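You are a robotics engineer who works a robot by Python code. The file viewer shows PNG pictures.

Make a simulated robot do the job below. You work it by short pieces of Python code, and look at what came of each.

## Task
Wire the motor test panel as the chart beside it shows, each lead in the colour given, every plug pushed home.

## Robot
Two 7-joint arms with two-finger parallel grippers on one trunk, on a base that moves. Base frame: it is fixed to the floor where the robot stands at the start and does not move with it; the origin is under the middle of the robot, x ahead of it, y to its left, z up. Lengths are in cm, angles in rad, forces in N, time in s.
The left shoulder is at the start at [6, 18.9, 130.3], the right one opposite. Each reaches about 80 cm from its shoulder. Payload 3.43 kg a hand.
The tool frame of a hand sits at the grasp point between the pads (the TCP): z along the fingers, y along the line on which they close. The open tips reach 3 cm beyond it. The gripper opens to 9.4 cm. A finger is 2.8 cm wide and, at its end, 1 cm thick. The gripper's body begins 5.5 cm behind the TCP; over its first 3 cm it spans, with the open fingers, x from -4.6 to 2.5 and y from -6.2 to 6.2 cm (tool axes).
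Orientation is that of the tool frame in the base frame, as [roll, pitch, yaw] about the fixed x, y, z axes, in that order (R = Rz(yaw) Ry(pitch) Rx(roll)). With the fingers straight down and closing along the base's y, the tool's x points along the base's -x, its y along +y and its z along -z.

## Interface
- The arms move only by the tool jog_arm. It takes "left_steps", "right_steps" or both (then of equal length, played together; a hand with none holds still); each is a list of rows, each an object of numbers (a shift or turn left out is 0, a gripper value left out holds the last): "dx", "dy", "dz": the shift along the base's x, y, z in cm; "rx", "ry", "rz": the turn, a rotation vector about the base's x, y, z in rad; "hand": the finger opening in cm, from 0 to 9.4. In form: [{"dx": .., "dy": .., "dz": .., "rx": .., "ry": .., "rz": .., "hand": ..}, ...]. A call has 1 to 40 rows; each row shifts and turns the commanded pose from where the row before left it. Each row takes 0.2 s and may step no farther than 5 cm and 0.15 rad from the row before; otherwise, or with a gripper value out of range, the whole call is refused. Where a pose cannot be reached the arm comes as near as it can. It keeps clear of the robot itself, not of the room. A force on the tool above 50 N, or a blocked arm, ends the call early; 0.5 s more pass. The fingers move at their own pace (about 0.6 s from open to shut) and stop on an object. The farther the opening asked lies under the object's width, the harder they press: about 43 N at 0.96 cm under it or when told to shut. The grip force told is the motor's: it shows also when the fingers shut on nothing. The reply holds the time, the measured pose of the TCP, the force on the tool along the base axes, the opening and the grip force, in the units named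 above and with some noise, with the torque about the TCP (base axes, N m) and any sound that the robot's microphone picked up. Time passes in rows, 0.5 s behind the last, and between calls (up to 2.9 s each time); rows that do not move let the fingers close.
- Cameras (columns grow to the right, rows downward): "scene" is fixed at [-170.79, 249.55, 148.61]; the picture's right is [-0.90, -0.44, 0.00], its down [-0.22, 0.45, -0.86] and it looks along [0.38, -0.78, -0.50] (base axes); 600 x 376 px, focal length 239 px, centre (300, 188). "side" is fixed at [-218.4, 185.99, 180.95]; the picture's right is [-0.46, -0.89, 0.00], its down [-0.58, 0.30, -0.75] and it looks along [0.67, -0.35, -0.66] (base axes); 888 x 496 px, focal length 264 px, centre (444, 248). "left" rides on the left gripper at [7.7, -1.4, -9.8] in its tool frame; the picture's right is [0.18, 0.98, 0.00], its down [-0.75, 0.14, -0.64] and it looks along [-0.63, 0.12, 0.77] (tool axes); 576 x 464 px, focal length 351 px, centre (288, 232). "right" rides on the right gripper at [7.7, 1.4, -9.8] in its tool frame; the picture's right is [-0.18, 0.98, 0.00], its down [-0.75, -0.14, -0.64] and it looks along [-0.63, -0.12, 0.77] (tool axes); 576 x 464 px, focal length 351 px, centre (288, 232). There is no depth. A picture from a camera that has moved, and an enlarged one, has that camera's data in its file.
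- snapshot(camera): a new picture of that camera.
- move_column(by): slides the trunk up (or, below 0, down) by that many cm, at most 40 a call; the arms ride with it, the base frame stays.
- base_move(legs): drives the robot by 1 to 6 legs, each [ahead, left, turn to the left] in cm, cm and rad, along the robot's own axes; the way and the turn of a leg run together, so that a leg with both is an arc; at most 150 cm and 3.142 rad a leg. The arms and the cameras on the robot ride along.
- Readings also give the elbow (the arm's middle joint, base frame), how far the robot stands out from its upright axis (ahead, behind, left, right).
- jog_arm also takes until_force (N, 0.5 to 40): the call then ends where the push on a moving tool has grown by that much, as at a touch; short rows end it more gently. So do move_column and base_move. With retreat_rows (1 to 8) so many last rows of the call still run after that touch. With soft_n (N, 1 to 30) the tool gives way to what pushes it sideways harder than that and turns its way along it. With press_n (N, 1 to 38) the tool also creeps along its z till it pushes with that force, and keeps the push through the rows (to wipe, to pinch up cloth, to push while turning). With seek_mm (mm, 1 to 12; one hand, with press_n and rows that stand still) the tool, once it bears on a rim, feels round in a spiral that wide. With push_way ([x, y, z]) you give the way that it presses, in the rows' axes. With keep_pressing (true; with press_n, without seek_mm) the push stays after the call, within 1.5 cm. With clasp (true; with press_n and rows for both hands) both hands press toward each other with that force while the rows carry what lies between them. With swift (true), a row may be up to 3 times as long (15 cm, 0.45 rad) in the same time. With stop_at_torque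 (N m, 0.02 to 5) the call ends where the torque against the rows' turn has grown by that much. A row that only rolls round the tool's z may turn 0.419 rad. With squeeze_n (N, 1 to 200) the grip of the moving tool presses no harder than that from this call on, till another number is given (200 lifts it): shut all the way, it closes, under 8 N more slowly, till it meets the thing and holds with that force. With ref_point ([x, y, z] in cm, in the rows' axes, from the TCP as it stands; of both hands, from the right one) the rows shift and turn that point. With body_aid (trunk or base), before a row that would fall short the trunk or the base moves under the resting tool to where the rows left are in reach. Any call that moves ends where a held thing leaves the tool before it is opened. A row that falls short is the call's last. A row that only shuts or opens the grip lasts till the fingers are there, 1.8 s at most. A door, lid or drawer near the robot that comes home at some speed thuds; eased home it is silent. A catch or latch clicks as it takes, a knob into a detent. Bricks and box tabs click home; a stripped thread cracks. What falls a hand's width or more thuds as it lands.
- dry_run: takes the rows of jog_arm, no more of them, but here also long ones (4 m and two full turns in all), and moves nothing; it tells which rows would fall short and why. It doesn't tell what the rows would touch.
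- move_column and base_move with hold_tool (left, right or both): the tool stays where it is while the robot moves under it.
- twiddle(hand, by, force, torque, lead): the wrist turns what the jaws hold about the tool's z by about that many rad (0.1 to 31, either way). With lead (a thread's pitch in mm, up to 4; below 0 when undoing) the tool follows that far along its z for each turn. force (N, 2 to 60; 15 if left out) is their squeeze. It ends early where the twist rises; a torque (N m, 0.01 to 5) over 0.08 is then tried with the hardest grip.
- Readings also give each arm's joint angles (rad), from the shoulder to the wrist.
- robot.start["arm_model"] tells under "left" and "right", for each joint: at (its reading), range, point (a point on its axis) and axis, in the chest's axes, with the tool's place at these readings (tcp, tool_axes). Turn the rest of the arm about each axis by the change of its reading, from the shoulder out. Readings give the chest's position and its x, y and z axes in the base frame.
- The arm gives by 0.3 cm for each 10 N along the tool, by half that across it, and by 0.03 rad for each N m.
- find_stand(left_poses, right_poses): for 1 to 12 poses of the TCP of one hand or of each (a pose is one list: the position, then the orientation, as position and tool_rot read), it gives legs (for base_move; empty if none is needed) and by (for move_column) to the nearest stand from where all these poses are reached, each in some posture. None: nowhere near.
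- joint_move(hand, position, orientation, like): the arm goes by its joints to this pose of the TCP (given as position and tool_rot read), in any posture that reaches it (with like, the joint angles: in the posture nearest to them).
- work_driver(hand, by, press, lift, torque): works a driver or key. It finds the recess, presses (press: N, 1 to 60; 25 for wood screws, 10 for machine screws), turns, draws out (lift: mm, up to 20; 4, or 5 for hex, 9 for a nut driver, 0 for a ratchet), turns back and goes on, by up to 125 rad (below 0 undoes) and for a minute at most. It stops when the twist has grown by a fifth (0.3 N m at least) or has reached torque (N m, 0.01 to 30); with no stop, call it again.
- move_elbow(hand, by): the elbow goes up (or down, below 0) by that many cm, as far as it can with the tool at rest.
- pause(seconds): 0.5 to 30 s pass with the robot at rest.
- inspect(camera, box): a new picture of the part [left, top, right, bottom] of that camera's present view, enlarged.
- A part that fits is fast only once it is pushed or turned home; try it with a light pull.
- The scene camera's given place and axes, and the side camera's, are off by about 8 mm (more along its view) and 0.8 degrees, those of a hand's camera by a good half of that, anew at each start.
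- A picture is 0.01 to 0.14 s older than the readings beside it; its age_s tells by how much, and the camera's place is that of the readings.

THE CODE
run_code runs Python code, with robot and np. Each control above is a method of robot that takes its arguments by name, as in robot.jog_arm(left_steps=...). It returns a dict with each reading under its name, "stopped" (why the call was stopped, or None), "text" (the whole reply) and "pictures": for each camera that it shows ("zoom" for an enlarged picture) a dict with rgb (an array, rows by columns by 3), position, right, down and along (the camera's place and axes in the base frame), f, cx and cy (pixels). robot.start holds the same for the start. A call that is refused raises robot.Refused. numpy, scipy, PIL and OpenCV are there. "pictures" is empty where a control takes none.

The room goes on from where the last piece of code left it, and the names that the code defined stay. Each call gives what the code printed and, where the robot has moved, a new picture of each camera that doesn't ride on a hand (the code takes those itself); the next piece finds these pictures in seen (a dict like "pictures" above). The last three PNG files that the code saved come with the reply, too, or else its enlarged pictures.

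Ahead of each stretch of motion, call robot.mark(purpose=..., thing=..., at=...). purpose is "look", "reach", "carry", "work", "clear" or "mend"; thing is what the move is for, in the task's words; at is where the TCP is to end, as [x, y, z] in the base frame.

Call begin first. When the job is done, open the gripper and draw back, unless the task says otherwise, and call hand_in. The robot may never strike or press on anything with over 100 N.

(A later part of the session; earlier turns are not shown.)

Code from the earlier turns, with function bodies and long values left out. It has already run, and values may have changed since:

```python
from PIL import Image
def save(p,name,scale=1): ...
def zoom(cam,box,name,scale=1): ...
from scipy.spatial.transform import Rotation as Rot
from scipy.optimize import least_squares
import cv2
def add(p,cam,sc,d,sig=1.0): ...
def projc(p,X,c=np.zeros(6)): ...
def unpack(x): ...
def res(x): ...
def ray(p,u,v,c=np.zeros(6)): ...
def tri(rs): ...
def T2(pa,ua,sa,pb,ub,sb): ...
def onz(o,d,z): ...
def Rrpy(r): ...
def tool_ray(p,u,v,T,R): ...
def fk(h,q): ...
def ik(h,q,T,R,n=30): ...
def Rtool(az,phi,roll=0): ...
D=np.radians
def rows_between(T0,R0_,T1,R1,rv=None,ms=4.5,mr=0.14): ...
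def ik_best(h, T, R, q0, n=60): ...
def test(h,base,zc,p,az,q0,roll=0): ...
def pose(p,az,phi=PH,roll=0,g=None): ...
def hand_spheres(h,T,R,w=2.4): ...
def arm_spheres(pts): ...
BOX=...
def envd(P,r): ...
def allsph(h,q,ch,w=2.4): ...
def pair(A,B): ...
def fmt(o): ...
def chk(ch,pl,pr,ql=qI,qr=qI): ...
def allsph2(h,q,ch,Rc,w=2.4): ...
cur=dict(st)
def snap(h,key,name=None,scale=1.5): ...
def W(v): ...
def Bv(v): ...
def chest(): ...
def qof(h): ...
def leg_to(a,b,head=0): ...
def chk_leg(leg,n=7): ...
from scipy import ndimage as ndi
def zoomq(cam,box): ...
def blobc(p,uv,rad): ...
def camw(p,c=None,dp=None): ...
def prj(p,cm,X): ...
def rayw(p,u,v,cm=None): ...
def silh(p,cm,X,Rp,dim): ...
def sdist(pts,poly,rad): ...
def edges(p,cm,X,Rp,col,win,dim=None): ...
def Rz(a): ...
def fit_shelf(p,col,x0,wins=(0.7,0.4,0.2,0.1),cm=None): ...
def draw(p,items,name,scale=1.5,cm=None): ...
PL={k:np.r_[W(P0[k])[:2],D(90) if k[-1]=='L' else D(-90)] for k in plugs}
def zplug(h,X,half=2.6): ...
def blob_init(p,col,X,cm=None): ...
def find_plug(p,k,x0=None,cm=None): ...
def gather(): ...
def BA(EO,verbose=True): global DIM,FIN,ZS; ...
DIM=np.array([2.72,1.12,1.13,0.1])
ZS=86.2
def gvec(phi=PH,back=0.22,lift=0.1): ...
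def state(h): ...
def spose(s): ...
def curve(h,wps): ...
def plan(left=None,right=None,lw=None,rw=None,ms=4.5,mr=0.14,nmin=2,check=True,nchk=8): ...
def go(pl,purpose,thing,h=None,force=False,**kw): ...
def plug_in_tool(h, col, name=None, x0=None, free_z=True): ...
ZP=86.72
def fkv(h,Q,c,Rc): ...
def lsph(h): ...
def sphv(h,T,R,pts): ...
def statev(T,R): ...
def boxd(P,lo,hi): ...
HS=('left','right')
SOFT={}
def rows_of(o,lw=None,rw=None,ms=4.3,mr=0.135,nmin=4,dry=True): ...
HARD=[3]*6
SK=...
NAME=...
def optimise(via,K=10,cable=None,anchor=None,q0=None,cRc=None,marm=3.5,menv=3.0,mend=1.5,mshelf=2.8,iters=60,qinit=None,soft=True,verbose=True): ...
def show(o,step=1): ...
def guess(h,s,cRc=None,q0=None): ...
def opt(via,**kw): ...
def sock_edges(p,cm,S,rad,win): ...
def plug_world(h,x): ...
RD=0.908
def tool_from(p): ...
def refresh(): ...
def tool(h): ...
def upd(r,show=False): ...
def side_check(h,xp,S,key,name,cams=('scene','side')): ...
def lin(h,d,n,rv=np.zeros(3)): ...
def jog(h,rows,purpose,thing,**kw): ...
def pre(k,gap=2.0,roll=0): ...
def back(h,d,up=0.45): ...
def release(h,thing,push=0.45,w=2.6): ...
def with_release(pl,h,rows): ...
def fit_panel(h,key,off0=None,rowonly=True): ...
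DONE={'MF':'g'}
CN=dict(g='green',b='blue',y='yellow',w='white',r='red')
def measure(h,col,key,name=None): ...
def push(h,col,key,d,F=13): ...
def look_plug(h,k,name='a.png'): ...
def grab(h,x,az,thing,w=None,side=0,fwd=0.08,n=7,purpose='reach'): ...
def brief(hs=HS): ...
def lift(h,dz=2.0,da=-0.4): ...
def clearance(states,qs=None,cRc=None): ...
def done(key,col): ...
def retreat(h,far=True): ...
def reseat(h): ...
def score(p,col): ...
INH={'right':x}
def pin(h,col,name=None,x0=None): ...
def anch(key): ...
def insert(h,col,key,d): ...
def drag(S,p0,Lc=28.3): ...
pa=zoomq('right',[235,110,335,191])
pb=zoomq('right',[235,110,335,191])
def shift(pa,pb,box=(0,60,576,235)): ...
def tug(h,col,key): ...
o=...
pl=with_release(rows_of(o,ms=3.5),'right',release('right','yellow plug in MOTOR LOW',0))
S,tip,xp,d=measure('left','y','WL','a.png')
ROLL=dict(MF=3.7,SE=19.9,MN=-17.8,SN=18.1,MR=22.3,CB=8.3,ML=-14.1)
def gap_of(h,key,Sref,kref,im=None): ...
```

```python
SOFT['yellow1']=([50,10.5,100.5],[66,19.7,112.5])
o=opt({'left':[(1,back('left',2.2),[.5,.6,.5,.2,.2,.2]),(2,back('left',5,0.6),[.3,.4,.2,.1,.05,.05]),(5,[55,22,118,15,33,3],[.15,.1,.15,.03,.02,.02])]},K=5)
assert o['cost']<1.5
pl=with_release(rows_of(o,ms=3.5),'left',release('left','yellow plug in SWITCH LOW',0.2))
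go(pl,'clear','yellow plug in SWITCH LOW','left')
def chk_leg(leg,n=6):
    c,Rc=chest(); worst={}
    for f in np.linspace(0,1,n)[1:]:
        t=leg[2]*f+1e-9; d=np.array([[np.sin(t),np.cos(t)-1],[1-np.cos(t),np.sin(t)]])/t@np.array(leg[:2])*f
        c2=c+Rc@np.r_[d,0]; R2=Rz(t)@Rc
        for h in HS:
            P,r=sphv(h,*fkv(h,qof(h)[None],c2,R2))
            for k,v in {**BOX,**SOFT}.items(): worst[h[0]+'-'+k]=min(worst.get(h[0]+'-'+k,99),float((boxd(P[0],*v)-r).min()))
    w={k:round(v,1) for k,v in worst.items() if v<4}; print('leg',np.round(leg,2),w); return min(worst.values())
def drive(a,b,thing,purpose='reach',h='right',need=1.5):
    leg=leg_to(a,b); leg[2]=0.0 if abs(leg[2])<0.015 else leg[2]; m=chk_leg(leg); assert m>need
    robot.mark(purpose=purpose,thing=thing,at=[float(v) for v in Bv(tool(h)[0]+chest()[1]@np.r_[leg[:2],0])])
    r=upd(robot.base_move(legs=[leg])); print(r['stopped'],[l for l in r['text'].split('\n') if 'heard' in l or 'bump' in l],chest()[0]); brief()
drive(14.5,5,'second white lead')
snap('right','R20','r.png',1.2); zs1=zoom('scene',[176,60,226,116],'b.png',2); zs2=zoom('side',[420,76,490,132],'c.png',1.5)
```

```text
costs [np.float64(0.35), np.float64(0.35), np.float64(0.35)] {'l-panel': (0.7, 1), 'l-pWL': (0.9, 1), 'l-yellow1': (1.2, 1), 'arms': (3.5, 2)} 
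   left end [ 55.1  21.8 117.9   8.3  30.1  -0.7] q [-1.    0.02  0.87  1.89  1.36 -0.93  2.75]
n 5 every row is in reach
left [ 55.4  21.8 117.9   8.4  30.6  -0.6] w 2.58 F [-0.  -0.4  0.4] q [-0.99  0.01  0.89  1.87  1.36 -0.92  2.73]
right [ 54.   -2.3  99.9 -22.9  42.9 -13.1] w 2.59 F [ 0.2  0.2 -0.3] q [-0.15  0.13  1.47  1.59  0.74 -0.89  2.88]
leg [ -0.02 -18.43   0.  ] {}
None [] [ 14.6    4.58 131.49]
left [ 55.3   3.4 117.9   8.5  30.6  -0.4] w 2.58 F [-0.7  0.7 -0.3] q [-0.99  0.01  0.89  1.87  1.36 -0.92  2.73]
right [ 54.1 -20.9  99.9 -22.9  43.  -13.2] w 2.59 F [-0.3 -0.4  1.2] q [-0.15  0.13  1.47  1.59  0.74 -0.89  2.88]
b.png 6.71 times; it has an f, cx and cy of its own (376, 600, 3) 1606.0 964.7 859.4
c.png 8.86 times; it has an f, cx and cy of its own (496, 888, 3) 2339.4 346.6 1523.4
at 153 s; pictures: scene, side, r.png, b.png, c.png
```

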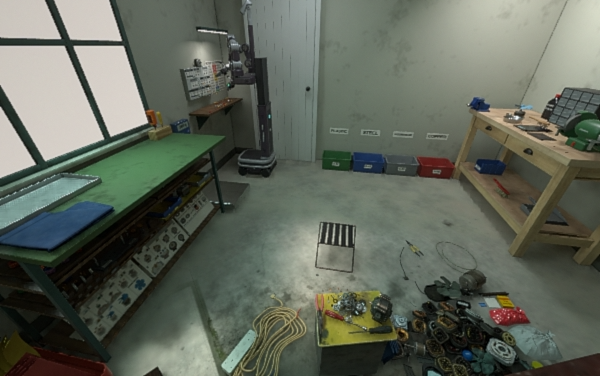

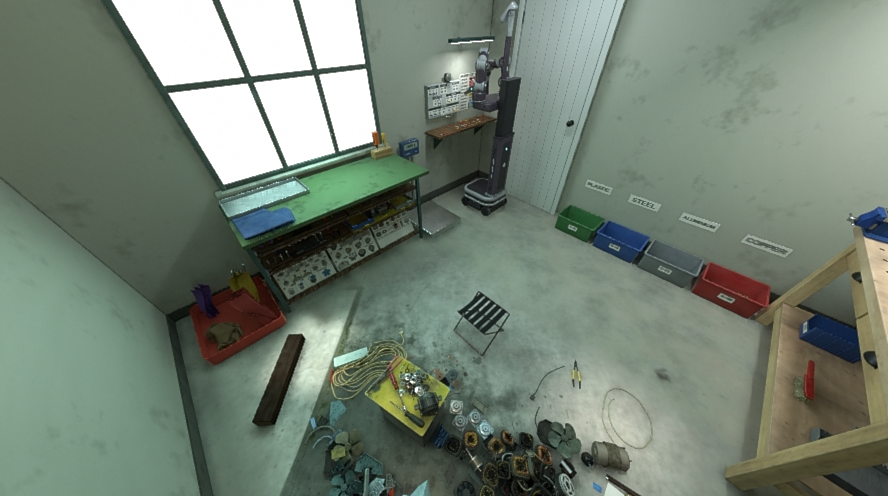

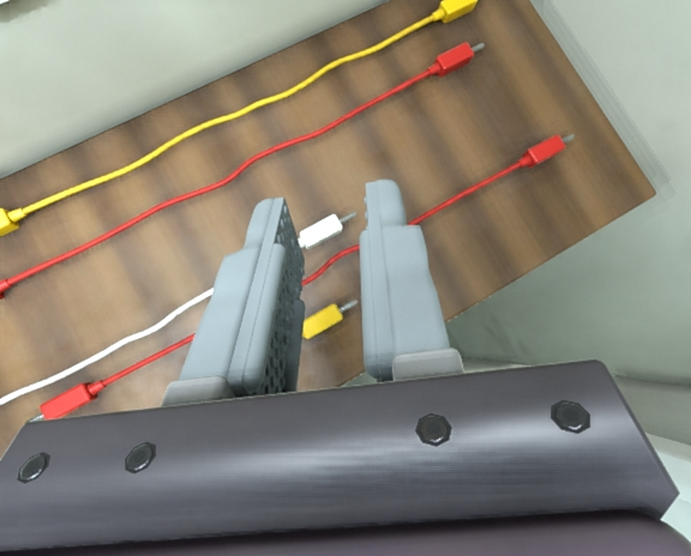

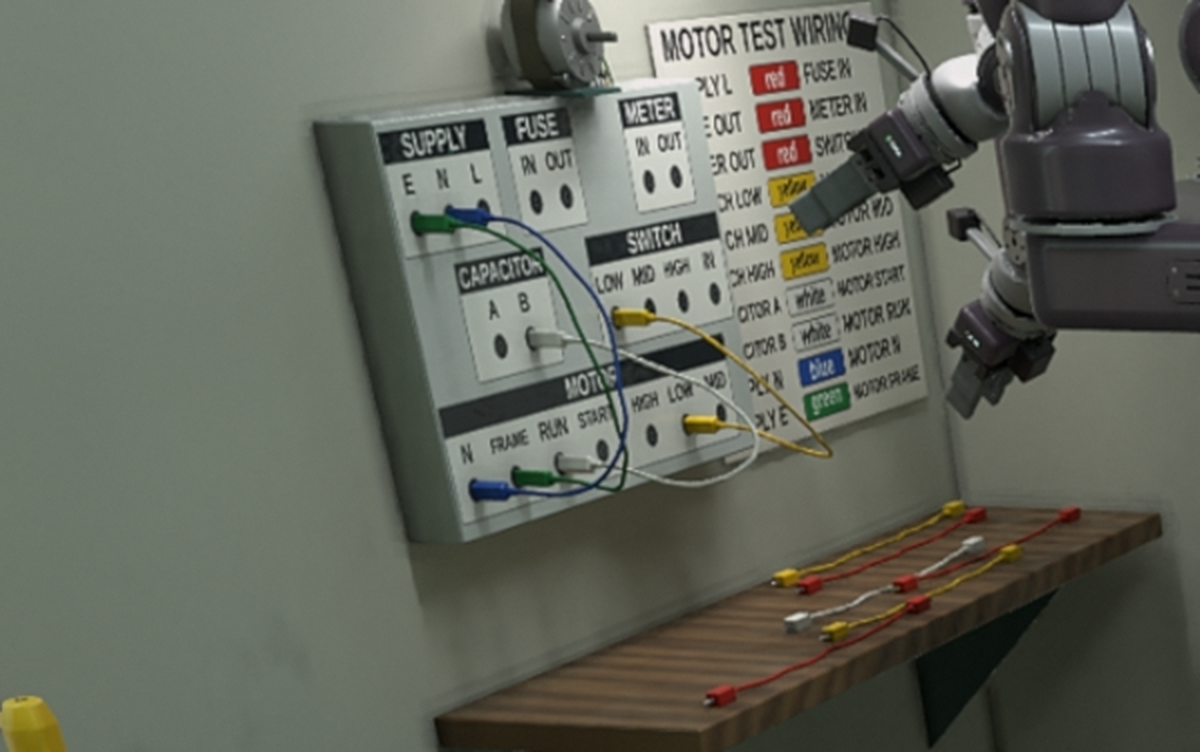

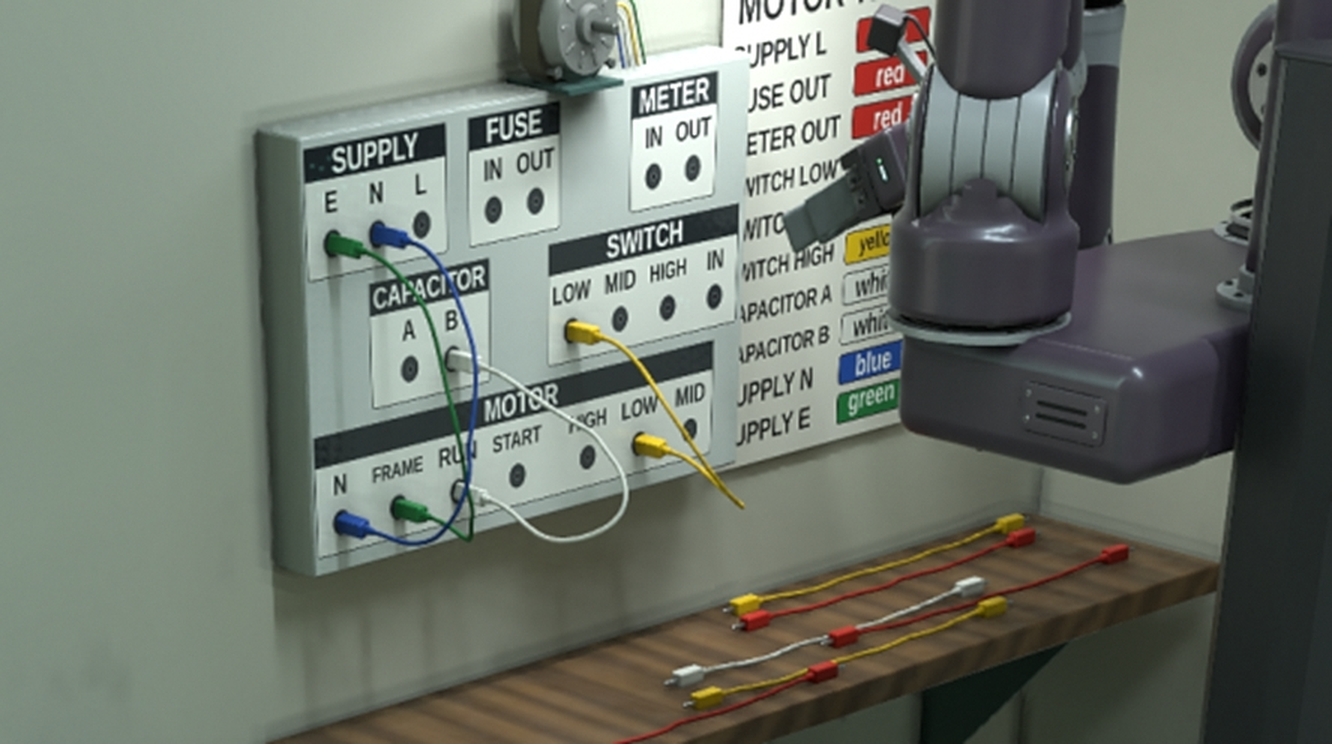

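```python
print('yellow apex',T2(zs2,(742,505),1.5,zs1,(830,454),2))
pz=zoomq('right',[220,0,500,300]); pz['wtop']=225
for k in('wBR','yBR','rBR','rCR'):
    f=find_plug(pz,k); print(k,PL[k][:2],'->',f[0][:2],np.degrees(f[0][2]).round(1),len(f[1])); PL[k]=f[0]
xw=PL['wBR']
o=opt({'right':[(10,[xw[0],xw[1]+0.7,ZP+2.6,-87,32,0],HARD)],'left':[(10,[54,8,116,25,33,5],[.04,.03,.03,.02,.01,.01])]},K=10,mshelf=2.4)
show(o); pl=rows_of(o,rw=(0.3,2.3))
```

```text
yellow apex (array([ 51.54,  13.81, 100.95]), array([0.08, 0.08]))
wBR [ 57.53 -22.98] -> [ 57.42 -22.68] -89.4 26
yBR [ 52.13 -19.62] -> [ 52.14 -19.64] -90.1 48
rBR [ 54.9  -39.94] -> [ 54.8  -40.18] -91.0 58
rCR [ 64.24 -38.1 ] -> [ 64.14 -37.96] -89.5 57
costs [np.float64(0.2), np.float64(0.2), np.float64(0.2)] {'r-shelf': (2.6, 10), 'arms': (3.5, 9)} 
   right end [ 57.4 -22.   89.3 -87.   32.   -0. ] q [-0.31  1.11  1.01  0.71  1.99 -1.12  2.81]
   left end [ 53.9   9.1 116.7  13.8  35.8  -3.5] q [-0.88 -0.14  0.95  2.    1.32 -0.82  2.82]
[[ 55   4 118   9  31  -1  55 -21  99 -29  43 -14   4]
 [ 55   5 118   9  32  -1  55 -22  98 -35  43 -14   4]
 [ 55   6 118   9  32  -1  56 -22  97 -41  42 -13   3]
 [ 55   6 117  10  33  -1  56 -22  96 -47  41 -12   4]
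 [ 54   7 117  10  33  -2  56 -22  95 -54  39 -10   4]
 [ 54   7 117  11  34  -2  56 -22  94 -61  38  -9   3]
 [ 54   8 117  12  34  -3  57 -22  92 -68  36  -7   4]
 [ 54   8 117  12  35  -3  57 -22  91 -74  35  -5   4]
 [ 54   9 117  13  35  -3  57 -22  90 -81  34  -2   3]
 [ 54   9 117  14  36  -3  57 -22  89 -87  32   0   3]]
n 11 every row is in reach
at 153 s; pictures: scene, side, 478_zoom.png
```

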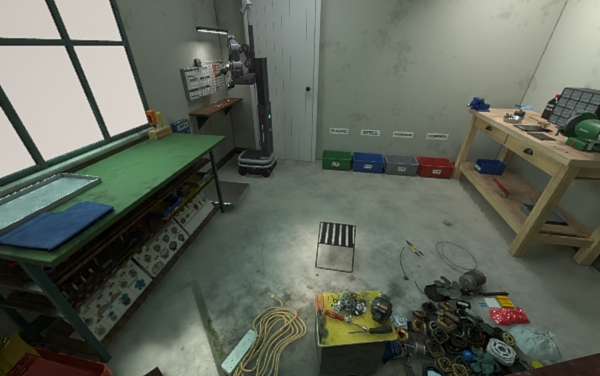

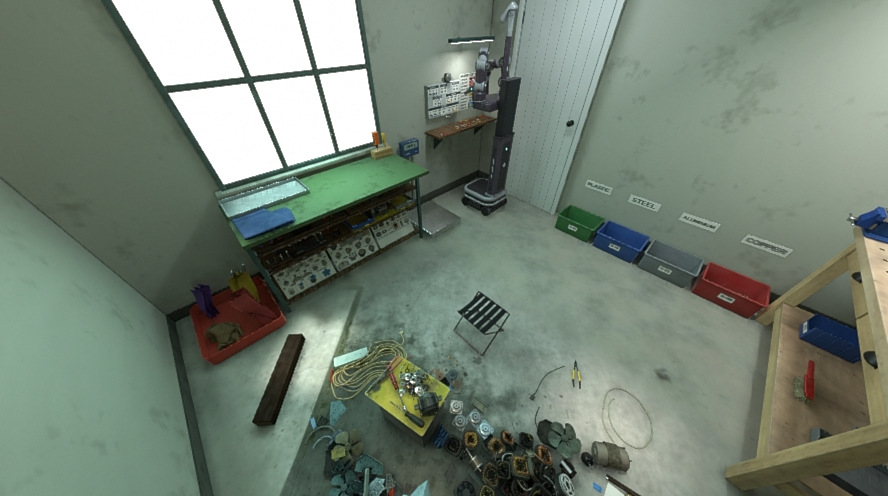

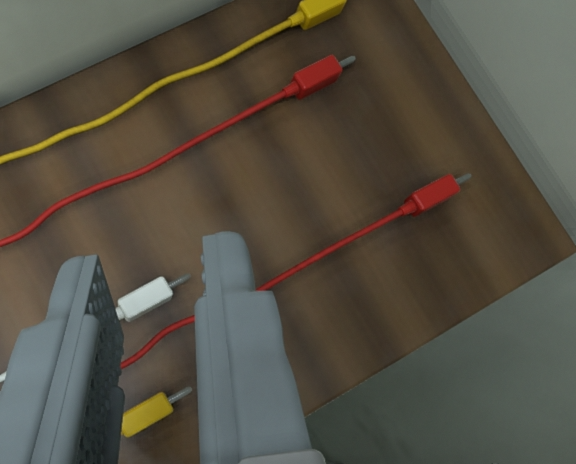

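```python
go(pl,'reach','second white lead, right plug','right')
xw=look_plug('right','wBR')
def cable_at(p,col,b,lo,hi,z=None):
    A=np.arange(lo,hi,0.02); uv,_=prj(p,camw(p),np.c_[A,np.full(len(A),b),np.full(len(A),ZS+0.15)]); v=ndi.map_coordinates(score(p,col),[uv[:,1]-.5,uv[:,0]-.5],order=1)
    return (A[v>.5].min().round(2),A[v>.5].max().round(2)) if (v>.5).any() else None
print([(b,cable_at(pz,'r',b,53,58)) for b in(-24,-23,-22.4,-21.5,-20.5)])
snap('right','R21','r.png',1.0)
```

```text
left [ 54.    9.3 116.7  13.5  35.8  -3.7] w 2.58 F [ 0.4 -0.8  0.3] q [-0.87 -0.15  0.94  2.01  1.32 -0.82  2.81]
right [ 57.6 -22.   89.3 -86.9  31.7  -0. ] w 2.26 F [ 0.7 -0.1 -0.3] q [-0.3   1.11  0.94  0.81  1.98 -1.11  2.84]
wBR [ 57.64 -22.63] -90.5 28 0.005
[(-24, (np.float64(55.24), np.float64(55.54))), (-23, (np.float64(55.3), np.float64(55.6))), (-22.4, (np.float64(55.24), np.float64(55.52))), (-21.5, (np.float64(55.0), np.float64(55.3))), (-20.5, (np.float64(54.86), np.float64(55.14)))]
at 156 s; pictures: scene, side, a.png, r.png
```

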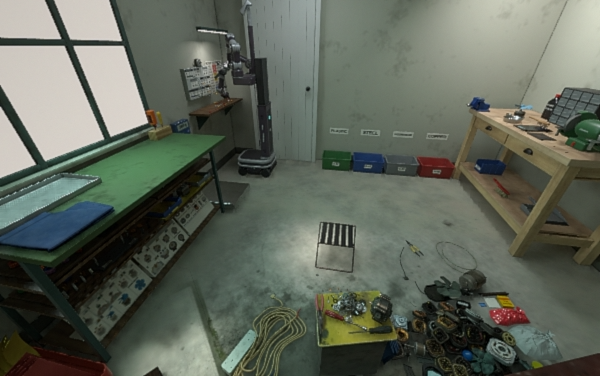

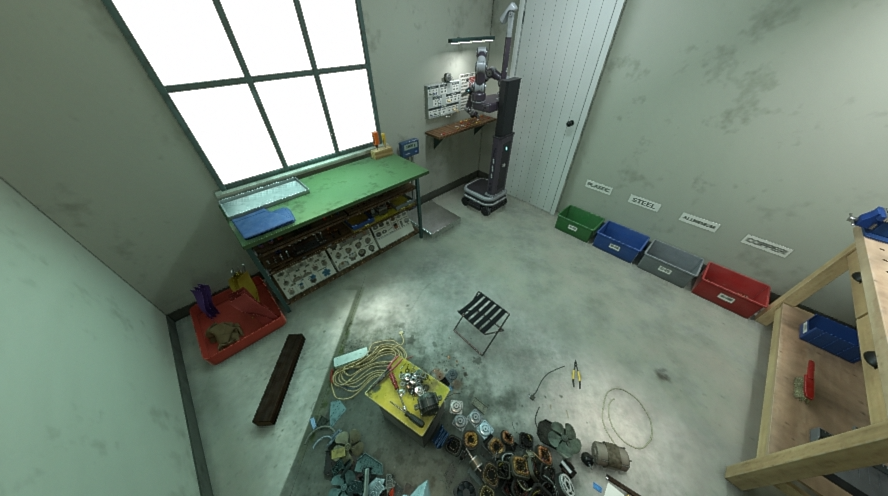

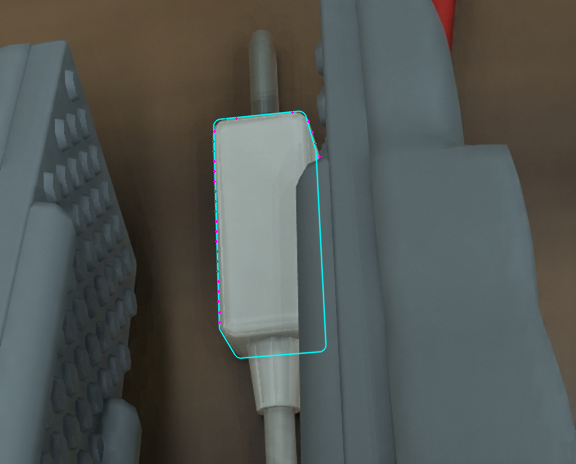

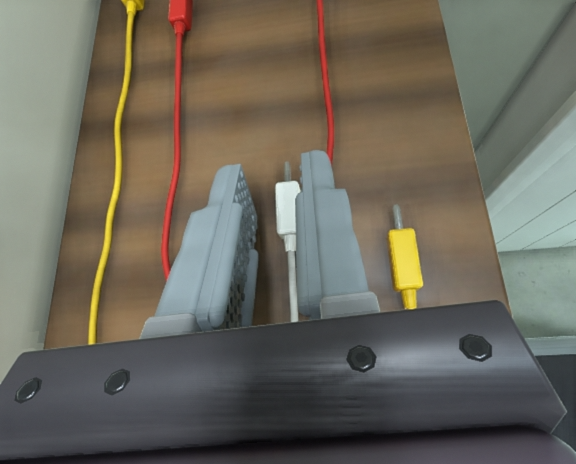

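```python
ok=grab('right',xw,-89,'second white lead, right plug',side=0.2,fwd=0.05); print(ok)
x,p_,cm=plug_in_tool('right','w','a.png'); print('fw,left,up',x[:3],'deg',np.degrees(x[3:])); INH['right']=x
if ok:
    PL['wBL']=np.array([57.5,13.55,D(90)])
    o=opt({'right':[lift('right'),(12,[56.5,-24.5,92,-86,79,-8],[.2,.3,.3,.05,.05,.03])],'left':[(12,[56.7,7.5,89.8,82,32,0],[1,1,1,.3,.3,.3])]},K=12)
    show(o); pl=rows_of(o,lw=(0.5,3.0)); xd=drag(o['S']['right'],PL['wBL']); print(xd,np.degrees(xd[2]))
    clearance({'left':[xd[0],xd[1],ZP,np.degrees(xd[2])-4,32,0],'right':o['S']['right'][-1]},o['q'])
```

```text
every row is in reach
  >> stopped in row 7 (right hand): the force on the tool changed by as much as was asked; the commanded pose now lies on the row's line, as far along as the tool got
left [ 54.    9.3 116.7  13.5  35.8  -3.7] w 2.58 F [-0.4  0.3  0.1] q [-0.87 -0.15  0.94  2.01  1.32 -0.82  2.81]
right [ 57.8 -22.7  86.8 -89.   31.9  -0.2] w 2.26 F [ 0.1 -0.3  0.8] q [-0.28  1.25  0.87  0.73  2.   -1.11  2.81]
touch z 86.83 -> [ 57.59 -22.71  86.84 -89.1   31.98  -0.21] w 1.06 grip 43.3
True
fw,left,up [-0.04 -0.06 -0.01] deg [ 0.16 -0.19 -4.07]
costs [np.float64(0.61), np.float64(0.61), np.float64(0.61)] {'l-yellow1': (0.8, 2), 'r-shelf': (2.0, 1), 'arms': (3.5, 12)} 
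   right end [ 56.5 -24.7  92.  -83.9  81.4  -8. ] q [ 0.2   0.81  0.69  1.33  2.7  -0.45  1.67]
   left end [56.7  7.5 89.8 81.5 32.6 -0.2] q [-0.82  1.57  0.29  0.67  2.41 -1.43  2.67]
[[ 54   9 115  18  36  -3  57 -23  89 -90  35  -2   3]
 [ 54   8 112  23  37  -2  57 -23  90 -91  38  -3   4]
 [ 55   7 110  28  37  -2  57 -23  91 -91  43  -5   4]
 [ 55   7 108  33  36  -1  57 -24  91 -91  48  -7   4]
 [ 55   7 106  39  36  -1  57 -24  91 -91  53  -8   3]
 [ 55   7 103  45  35  -1  57 -24  92 -90  58  -9   4]
 [ 56   7 101  51  35   0  57 -24  92 -89  62 -10   4]
 [ 56   7  99  57  34   0  57 -24  92 -88  67 -10   5]
 [ 56   7  96  63  33   0  57 -24  92 -87  71 -10   7]
 [ 56   7  94  70  33   0  57 -25  92 -86  75 -10   5]
 [ 57   7  92  76  33   0  57 -25  92 -85  78  -9   3]
 [ 57   8  90  82  33   0  57 -25  92 -84  81  -8   3]]
n 11 every row is in reach
[57.57  8.93  1.54] 88.31992313001697
   left [-0.77  1.83  0.06  0.57  2.41 -1.49  2.62] 0.0 {'shelf': 0.0}
   right [ 0.2   1.09  0.13  1.7   2.59 -0.36  1.79] 0.0 {}
   arms 4.8
at 159 s; pictures: scene, side, a.png
```

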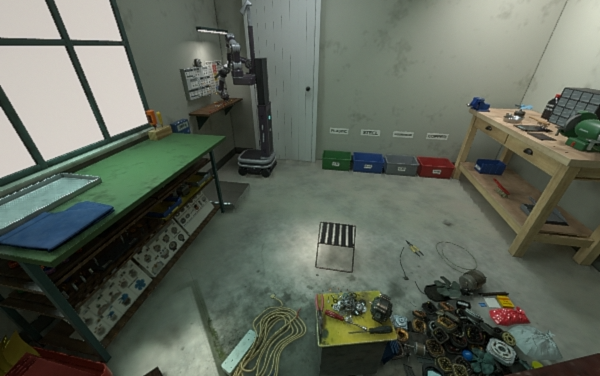

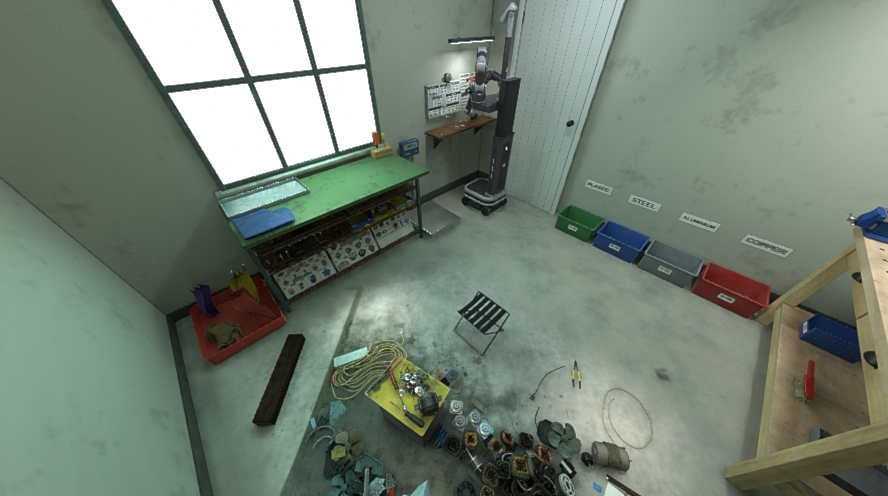

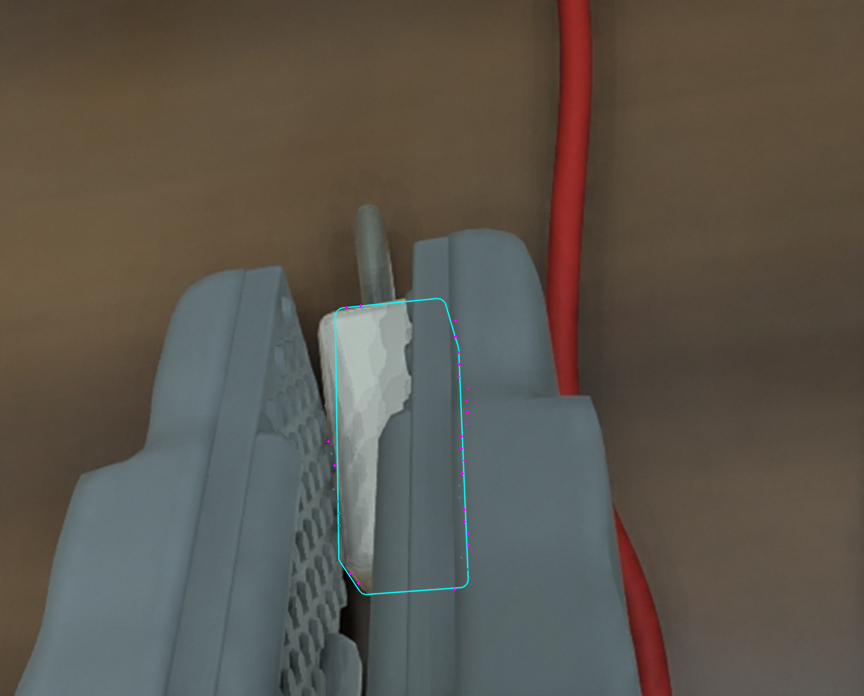

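```python
def height_from(h,k):
    p=zplug(h,np.r_[PL[k][:2],ZP],2.4); cm=camw(p); f=find_plug(p,k); x=np.r_[f[0],ZS+DIM[2]/2]
    for w in(0.15,0.1):
        pts,ppc=edges(p,cm,np.r_[x[:2],x[3]],Rz(x[2]),k[0],w)
        s=least_squares(lambda y:sdist(pts,*silh(p,cm,np.r_[y[:2],y[3]],Rz(y[2]),DIM))/ppc,x,loss='cauchy',f_scale=0.02); x=s.x
    print(k,'plug z',x[3].round(2),'G above plug centre',(state(h)[2]-x[3]).round(2),len(pts),np.median(np.abs(s.fun)).round(3))
for k in('yBR','rCR','rBR'):
    try: height_from('right',k)
    except Exception as e: print(k,e)
snap('right','R22','r.png',1.0)
```

```text
yBR plug z 86.91 G above plug centre -0.07 54 0.005
rCR plug z 88.18 G above plug centre -1.34 17 0.002
rBR 'NoneType' object is not subscriptable
at 159 s; pictures: r.png
```

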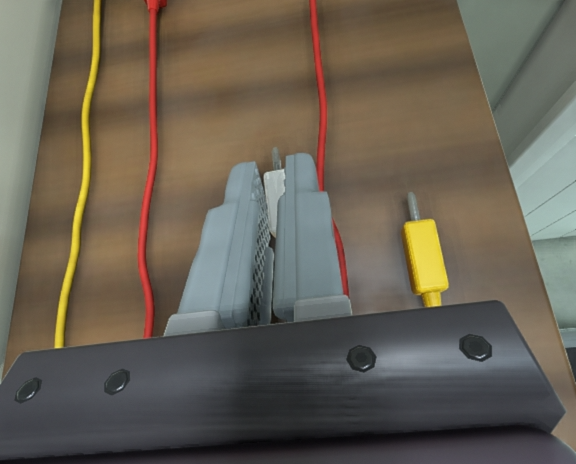

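```python
INH['right']=np.array([0.0,0,0,0,0,0])
go(pl,'reach','second white lead, left plug','left'); PL['wBL']=xd-[0.3,0.4,0]
xl=look_plug('left','wBL'); snap('left','L23','l.png',1.0)
```

```text
left [56.7  7.5 89.8 81.5 32.6 -0.1] w 2.98 F [ 0.1 -0.2 -0.2] q [-0.82  1.52  0.38  0.6   2.41 -1.44  2.65]
right [ 56.7 -24.6  91.9 -84.2  81.4  -7.7] w 1.09 F [0.6 0.2 0.5] q [ 0.2   0.76  0.76  1.28  2.73 -0.46  1.65]
wBL [57.32  8.72] 89.0 43 0.014
at 162 s; pictures: scene, side, a.png, l.png
```

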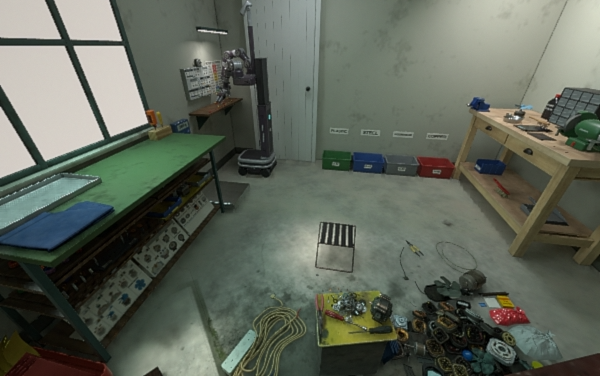

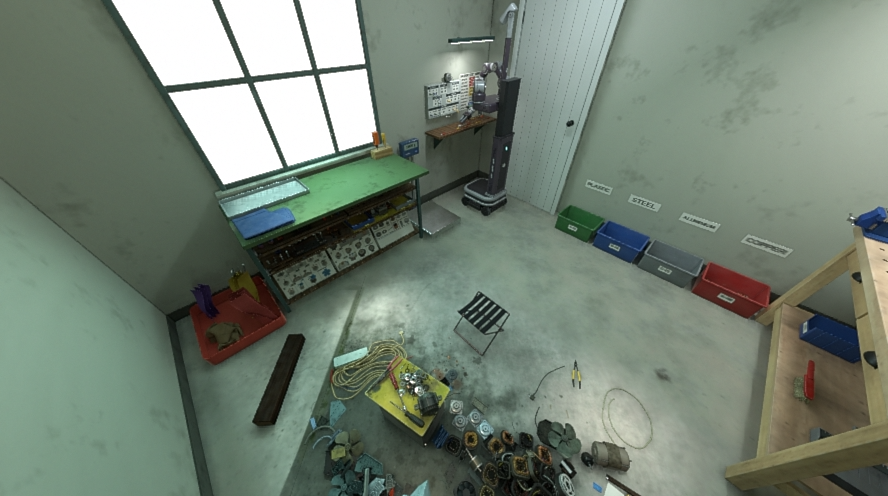

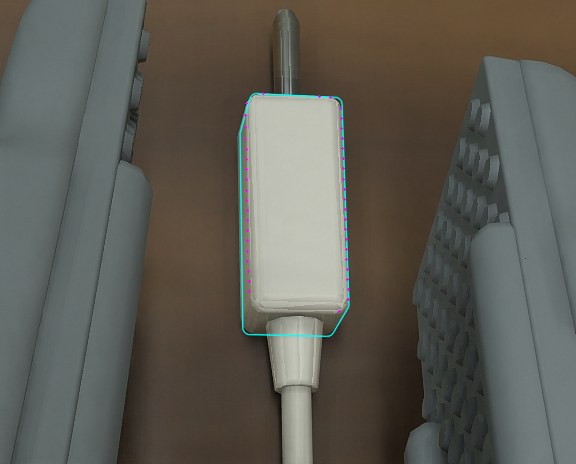

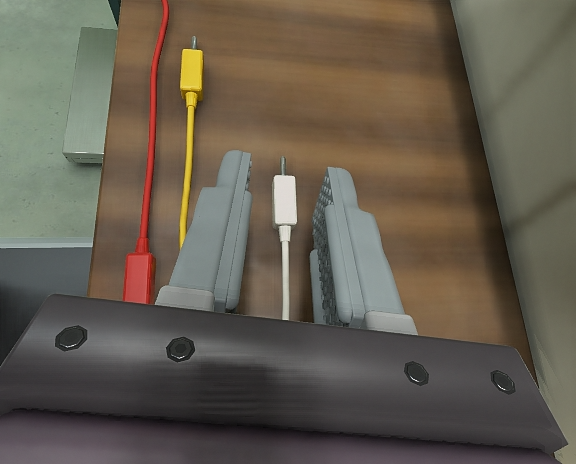

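```python
ok=grab('left',xl,83,'second white lead, left plug',side=0.0,fwd=-0.03); print(ok)
x,p_,cm=plug_in_tool('left','w','a.png'); print('fw,left,up',x[:3],'deg',np.degrees(x[3:])); INH['left']=x
if ok:
    o=opt({'left':[lift('left',2,-0.5),(12,[55.5,11,119,5,32,10],[.15,.05,.15,.04,.03,.01])],'right':[(12,[55,-7,116,-8,42,-8],[.15,.05,.15,.04,.03,.01])]},K=12,cable=28.3)
    show(o); pl=rows_of(o)
```

```text
every row is in reach
  >> stopped in row 7 (left hand): the force on the tool changed by as much as was asked; the commanded pose now lies on the row's line, as far along as the tool got
left [57.2  8.4 86.6 83.  31.9  0. ] w 2.98 F [ 0.1 -0.3 -0.1] q [-0.79  1.74  0.24  0.46  2.4  -1.5   2.61]
right [ 56.7 -24.7  91.9 -84.2  81.5  -7.7] w 1.09 F [-1.  -0.3  0.3] q [ 0.2   0.76  0.76  1.28  2.73 -0.46  1.65]
touch z 86.57 -> [57.39  8.55 86.59 82.94 31.88 -0.02] w 1.08 grip 42.9
True
fw,left,up [0.25 0.06 0.15] deg [ 6.66  0.91 -0.78]
costs [np.float64(1.46), np.float64(1.11), np.float64(1.12)] {'l-shelf': (1.9, 1), 'l-yellow1': (0.7, 10), 'arms': (3.5, 3)} cable 27.1..17.6
   left end [ 55.5   9.7 118.4  13.8  26.5   6.4] q [-0.93  0.1   0.69  2.11  1.34 -1.04  2.76]
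   right end [ 55.1 -10.1 115.6 -18.7  53.6  -3.2] q [-0.4  -0.08  0.62  2.19  1.46 -0.45  2.29]
[[ 57   9  89  80  31   0  57 -24  94 -79  79  -7  27   4]
 [ 57   8  91  74  30   0  57 -23  96 -74  76  -7  26   3]
 [ 56   8  93  68  30   0  57 -22  98 -69  74  -7  25   3]
 [ 56   8  96  61  29   1  57 -21 100 -64  71  -7  24   3]
 [ 56   8  99  54  28   2  57 -20 102 -58  69  -7  22   4]
 [ 56   7 102  48  28   3  57 -18 104 -53  66  -6  21   4]
 [ 56   7 105  42  28   4  56 -17 106 -48  64  -5  20   4]
 [ 56   8 107  35  27   5  56 -16 108 -42  62  -5  19   4]
 [ 56   8 110  30  27   5  56 -14 110 -36  60  -4  18   4]
 [ 55   8 113  24  27   6  56 -13 112 -31  58  -4  18   3]
 [ 55   9 116  19  27   6  56 -12 114 -25  56  -3  18   3]
 [ 55  10 118  14  26   6  55 -10 116 -19  54  -3  18   3]]
n 12 every row is in reach
at 165 s; pictures: scene, side, a.png
```

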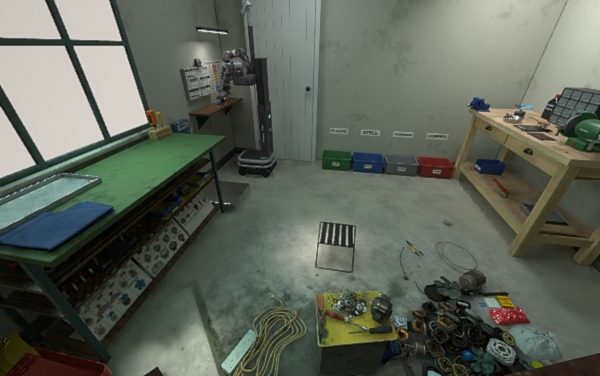

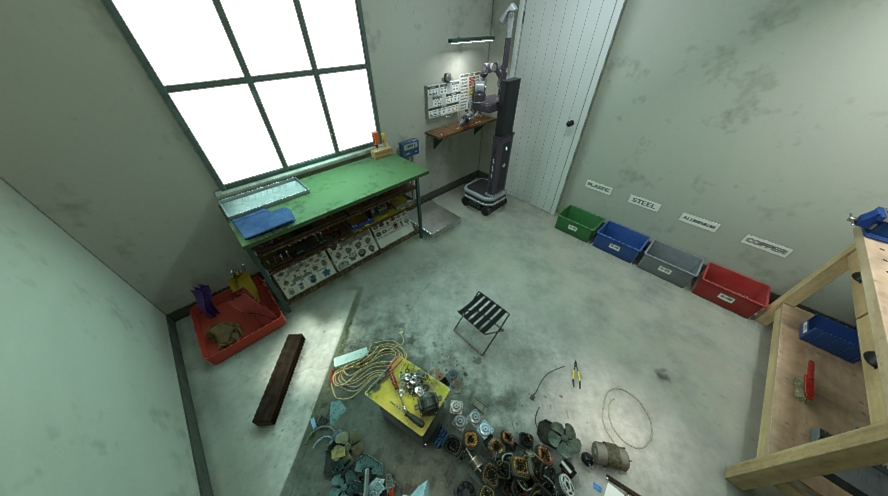

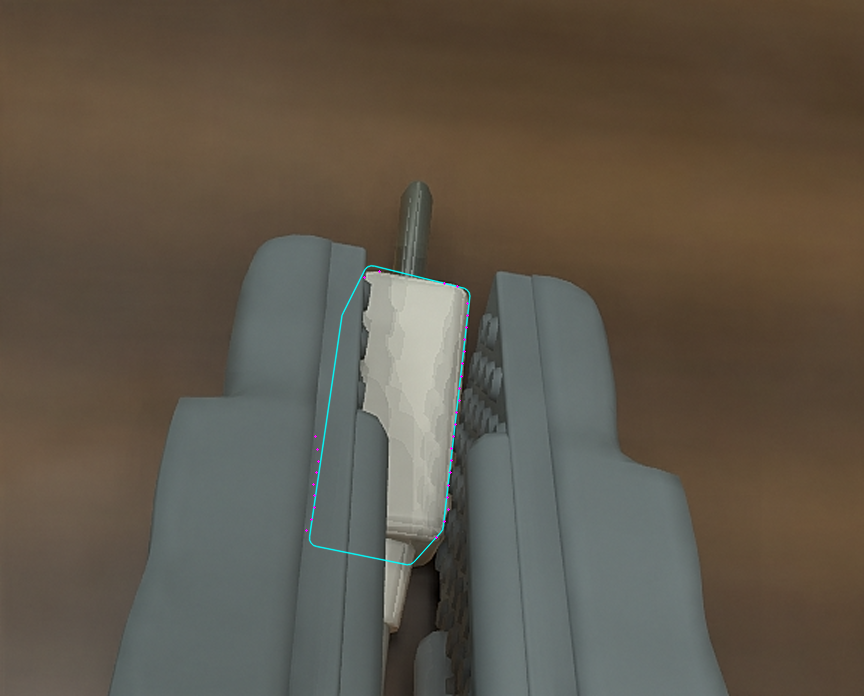

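```python
import inspect as _ins
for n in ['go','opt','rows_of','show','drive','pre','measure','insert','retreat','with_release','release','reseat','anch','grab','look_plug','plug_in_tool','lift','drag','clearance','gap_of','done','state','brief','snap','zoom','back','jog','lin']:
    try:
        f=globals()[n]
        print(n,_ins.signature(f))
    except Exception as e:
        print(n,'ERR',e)
print(state('left'),state('right'))
print(INH, DONE if 'DONE' in globals() else None)
print(SOFT)
print(PL)
print(type(pl), pl.keys() if hasattr(pl,'keys') else None)
```

```text
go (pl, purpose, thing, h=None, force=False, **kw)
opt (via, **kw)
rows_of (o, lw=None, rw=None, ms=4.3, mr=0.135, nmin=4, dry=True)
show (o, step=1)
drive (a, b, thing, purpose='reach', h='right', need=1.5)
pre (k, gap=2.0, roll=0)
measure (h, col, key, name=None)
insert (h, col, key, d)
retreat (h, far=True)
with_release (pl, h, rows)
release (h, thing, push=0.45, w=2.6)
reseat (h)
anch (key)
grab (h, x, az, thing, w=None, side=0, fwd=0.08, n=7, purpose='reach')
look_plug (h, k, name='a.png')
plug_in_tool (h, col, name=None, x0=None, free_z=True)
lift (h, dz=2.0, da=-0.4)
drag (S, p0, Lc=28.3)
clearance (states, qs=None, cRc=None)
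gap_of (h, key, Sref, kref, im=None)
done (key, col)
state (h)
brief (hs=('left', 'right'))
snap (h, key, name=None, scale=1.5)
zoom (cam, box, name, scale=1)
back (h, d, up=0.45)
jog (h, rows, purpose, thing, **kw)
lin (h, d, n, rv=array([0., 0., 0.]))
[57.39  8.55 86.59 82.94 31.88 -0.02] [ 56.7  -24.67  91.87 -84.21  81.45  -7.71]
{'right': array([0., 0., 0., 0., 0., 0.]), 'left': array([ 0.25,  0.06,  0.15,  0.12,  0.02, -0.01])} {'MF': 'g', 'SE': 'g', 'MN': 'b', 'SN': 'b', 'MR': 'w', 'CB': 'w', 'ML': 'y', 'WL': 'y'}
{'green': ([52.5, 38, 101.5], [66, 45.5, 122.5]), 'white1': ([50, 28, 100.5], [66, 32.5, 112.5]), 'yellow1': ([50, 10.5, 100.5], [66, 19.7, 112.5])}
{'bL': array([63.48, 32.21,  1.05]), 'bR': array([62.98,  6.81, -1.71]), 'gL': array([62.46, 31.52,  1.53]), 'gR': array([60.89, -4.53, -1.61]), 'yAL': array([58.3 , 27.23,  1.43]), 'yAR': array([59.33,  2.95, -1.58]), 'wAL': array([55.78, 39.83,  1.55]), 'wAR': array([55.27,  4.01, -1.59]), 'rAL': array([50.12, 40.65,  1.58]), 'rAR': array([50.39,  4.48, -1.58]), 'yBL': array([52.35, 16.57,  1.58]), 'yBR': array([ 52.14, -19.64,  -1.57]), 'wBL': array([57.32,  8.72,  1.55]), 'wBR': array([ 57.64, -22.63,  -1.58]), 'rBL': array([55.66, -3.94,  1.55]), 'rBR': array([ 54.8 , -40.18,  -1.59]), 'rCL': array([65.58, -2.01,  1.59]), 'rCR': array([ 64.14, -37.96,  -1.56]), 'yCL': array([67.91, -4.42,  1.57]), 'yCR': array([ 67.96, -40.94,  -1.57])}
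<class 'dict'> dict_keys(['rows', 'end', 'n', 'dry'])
at 165 s; pictures: none, as the robot has not moved
```

```python
print(pl['n'],pl['dry'],pl['end'])
zoom('scene',[170,56,236,122],'a.png')
zoom('side',[410,70,500,140],'b.png')
```

```text
(via, K=10, cable=None, anchor=None, q0=None, cRc=None, marm=3.5, menv=3.0, mend=1.5, mshelf=2.8, iters=60, qinit=None, soft=True, verbose=True)
12 every row is in reach {'left': array([ 55.45,   9.71, 118.42,  13.83,  26.5 ,   6.44]), 'right': array([ 55.14, -10.09, 115.62, -18.69,  53.59,  -3.2 ])}
a.png 5.70 times; it has an f, cx and cy of its own (376, 600, 3) 1362.6 852.6 752.0
b.png 7.09 times; it has an f, cx and cy of its own (496, 888, 3) 1871.5 366.1 1261.3
at 165 s; pictures: a.png, b.png
```

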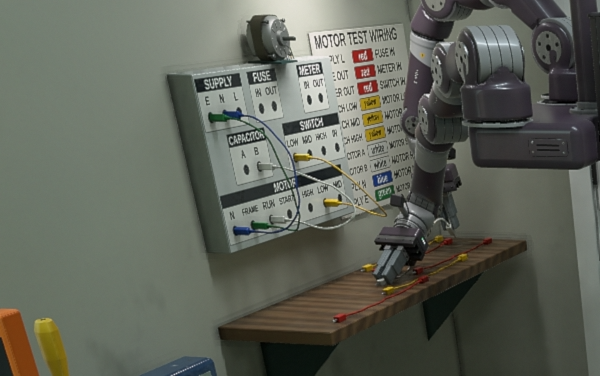

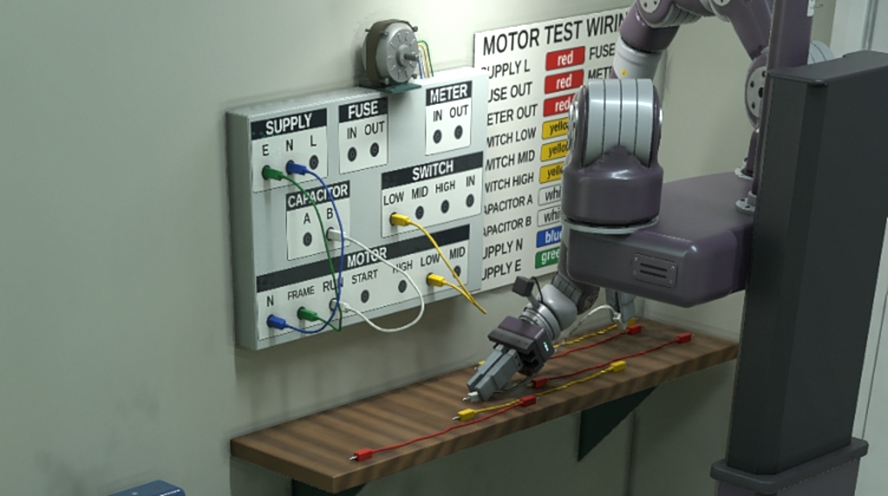

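```python
INH['left']=np.array([0.3,0,0,0,0,0])
r=go(pl,'carry','white lead for CAPACITOR A - MOTOR START','left')
print(chest()[0])
zoom('side',[410,70,500,140],'b.png')
leg=leg_to(11,24); print(leg); print(chk_leg(leg))
```

```text
left [ 55.3  10.  118.6  13.8  26.6   6.1] w 1.08 F [0.1 0.3 0.6] q [-0.93 -0.09  0.95  1.94  1.4  -1.02  2.65]
right [ 55.1 -10.  115.8 -18.6  53.6  -3.4] w 1.09 F [-0.3 -0.4  0.6] q [-0.39 -0.33  0.96  1.97  1.72 -0.45  2.  ]
[ 14.65   4.55 130.57]
b.png 7.09 times; it has an f, cx and cy of its own (496, 888, 3) 1871.5 366.1 1261.3
[-3.1663615455058802, 19.469160229911363, -0.012037921275349472]
leg [-3.17 19.47 -0.01] {'r-yellow1': 3.1}
3.0718774112300813
at 168 s; pictures: scene, side, b.png
```

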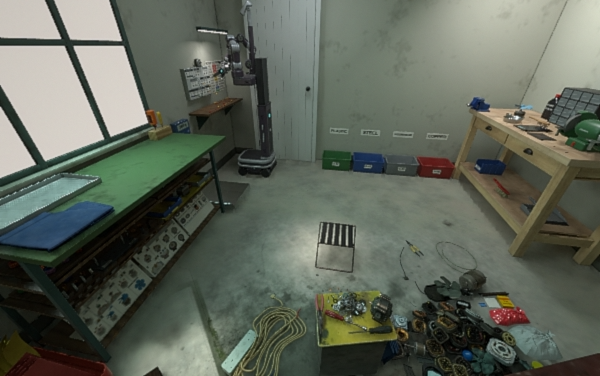

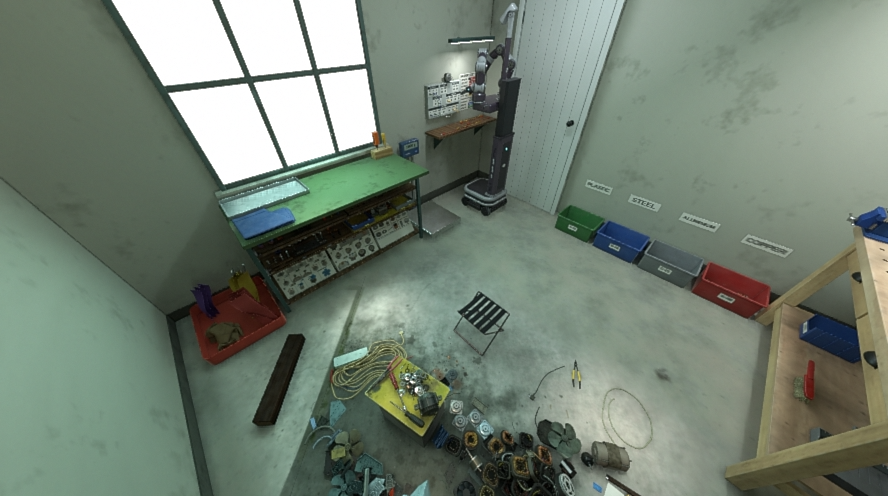

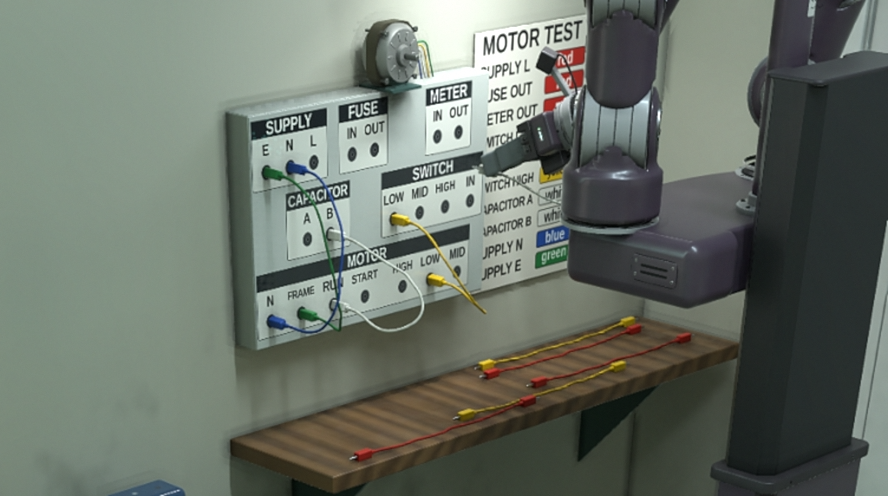

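```python
drive(11,24,'white lead for CAPACITOR A - MOTOR START',purpose='carry')
K=10
o=opt({'right':[(K-1,pre('MS',4,0),[.05,.2,.2,.05,.05,0]),(K,pre('MS',1.5,0),[3,3,3,3,3,.03])],
       'left':[(K,[56,37,120,5,32,10],[.1,.1,.05,.02,.02,.01])]},K=K,cable=28.3,mshelf=2.4)
show(o); pl=rows_of(o,ms=3.5)
zoom('side',[410,70,500,140],'b.png')
```

```text
leg [-3.17 19.47  0.  ] {'r-yellow1': 2.8}
None [] [ 11.26  24.51 130.65]
left [ 52.   29.6 118.5  13.5  26.6   6.2] w 1.07 F [0.2 0.8 0.3] q [-0.93 -0.09  0.95  1.94  1.4  -1.02  2.65]
right [ 51.7   9.8 115.9 -18.8  53.5  -3.4] w 1.09 F [0.4 1.2 0. ] q [-0.39 -0.33  0.96  1.97  1.72 -0.45  2.  ]
costs [np.float64(0.75), np.float64(0.63), np.float64(0.75)] {'l-green': (-0.6, 10), 'r-panel': (1.6, 10), 'r-white1': (-2.1, 10), 'r-yellow1': (-0.6, 9), 'arms': (3.5, 5)} cable 22.0..22.0
   right end [ 61.6  25.2 102.6   0.   32.    0.6] q [-0.65  0.21  1.55  1.01  0.87 -0.74  2.82]
   left end [ 55.9  36.7 120.7   2.3  30.6  11.9] q [-0.5  -0.1   0.68  2.25  0.82 -0.81  2.64]
[[ 52  31 119  11  27   7  53  12 115 -15  53  -5  17   4]
 [ 53  32 120   9  27   8  54  14 115 -11  52  -4  16   3]
 [ 53  33 120   6  27   9  55  17 115  -7  50  -3  16   3]
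 [ 54  34 120   4  28   9  55  19 114  -3  48  -2  15   3]
 [ 54  35 121   2  29  10  56  21 113   1  46  -1  15   3]
 [ 54  35 121   1  29  10  56  22 112   3  44   0  15   3]
 [ 55  35 121   0  30  11  56  23 109   4  42   0  17   3]
 [ 55  36 121   1  30  11  57  24 106   4  40   0  19   4]
 [ 56  36 121   1  30  12  59  25 104   3  37   0  21   4]
 [ 56  37 121   2  31  12  62  25 103   0  32   1  22   4]]
n 10 every row is in reach
b.png 7.09 times; it has an f, cx and cy of its own (496, 888, 3) 1871.5 366.1 1261.3
at 170 s; pictures: scene, side, b.png
```

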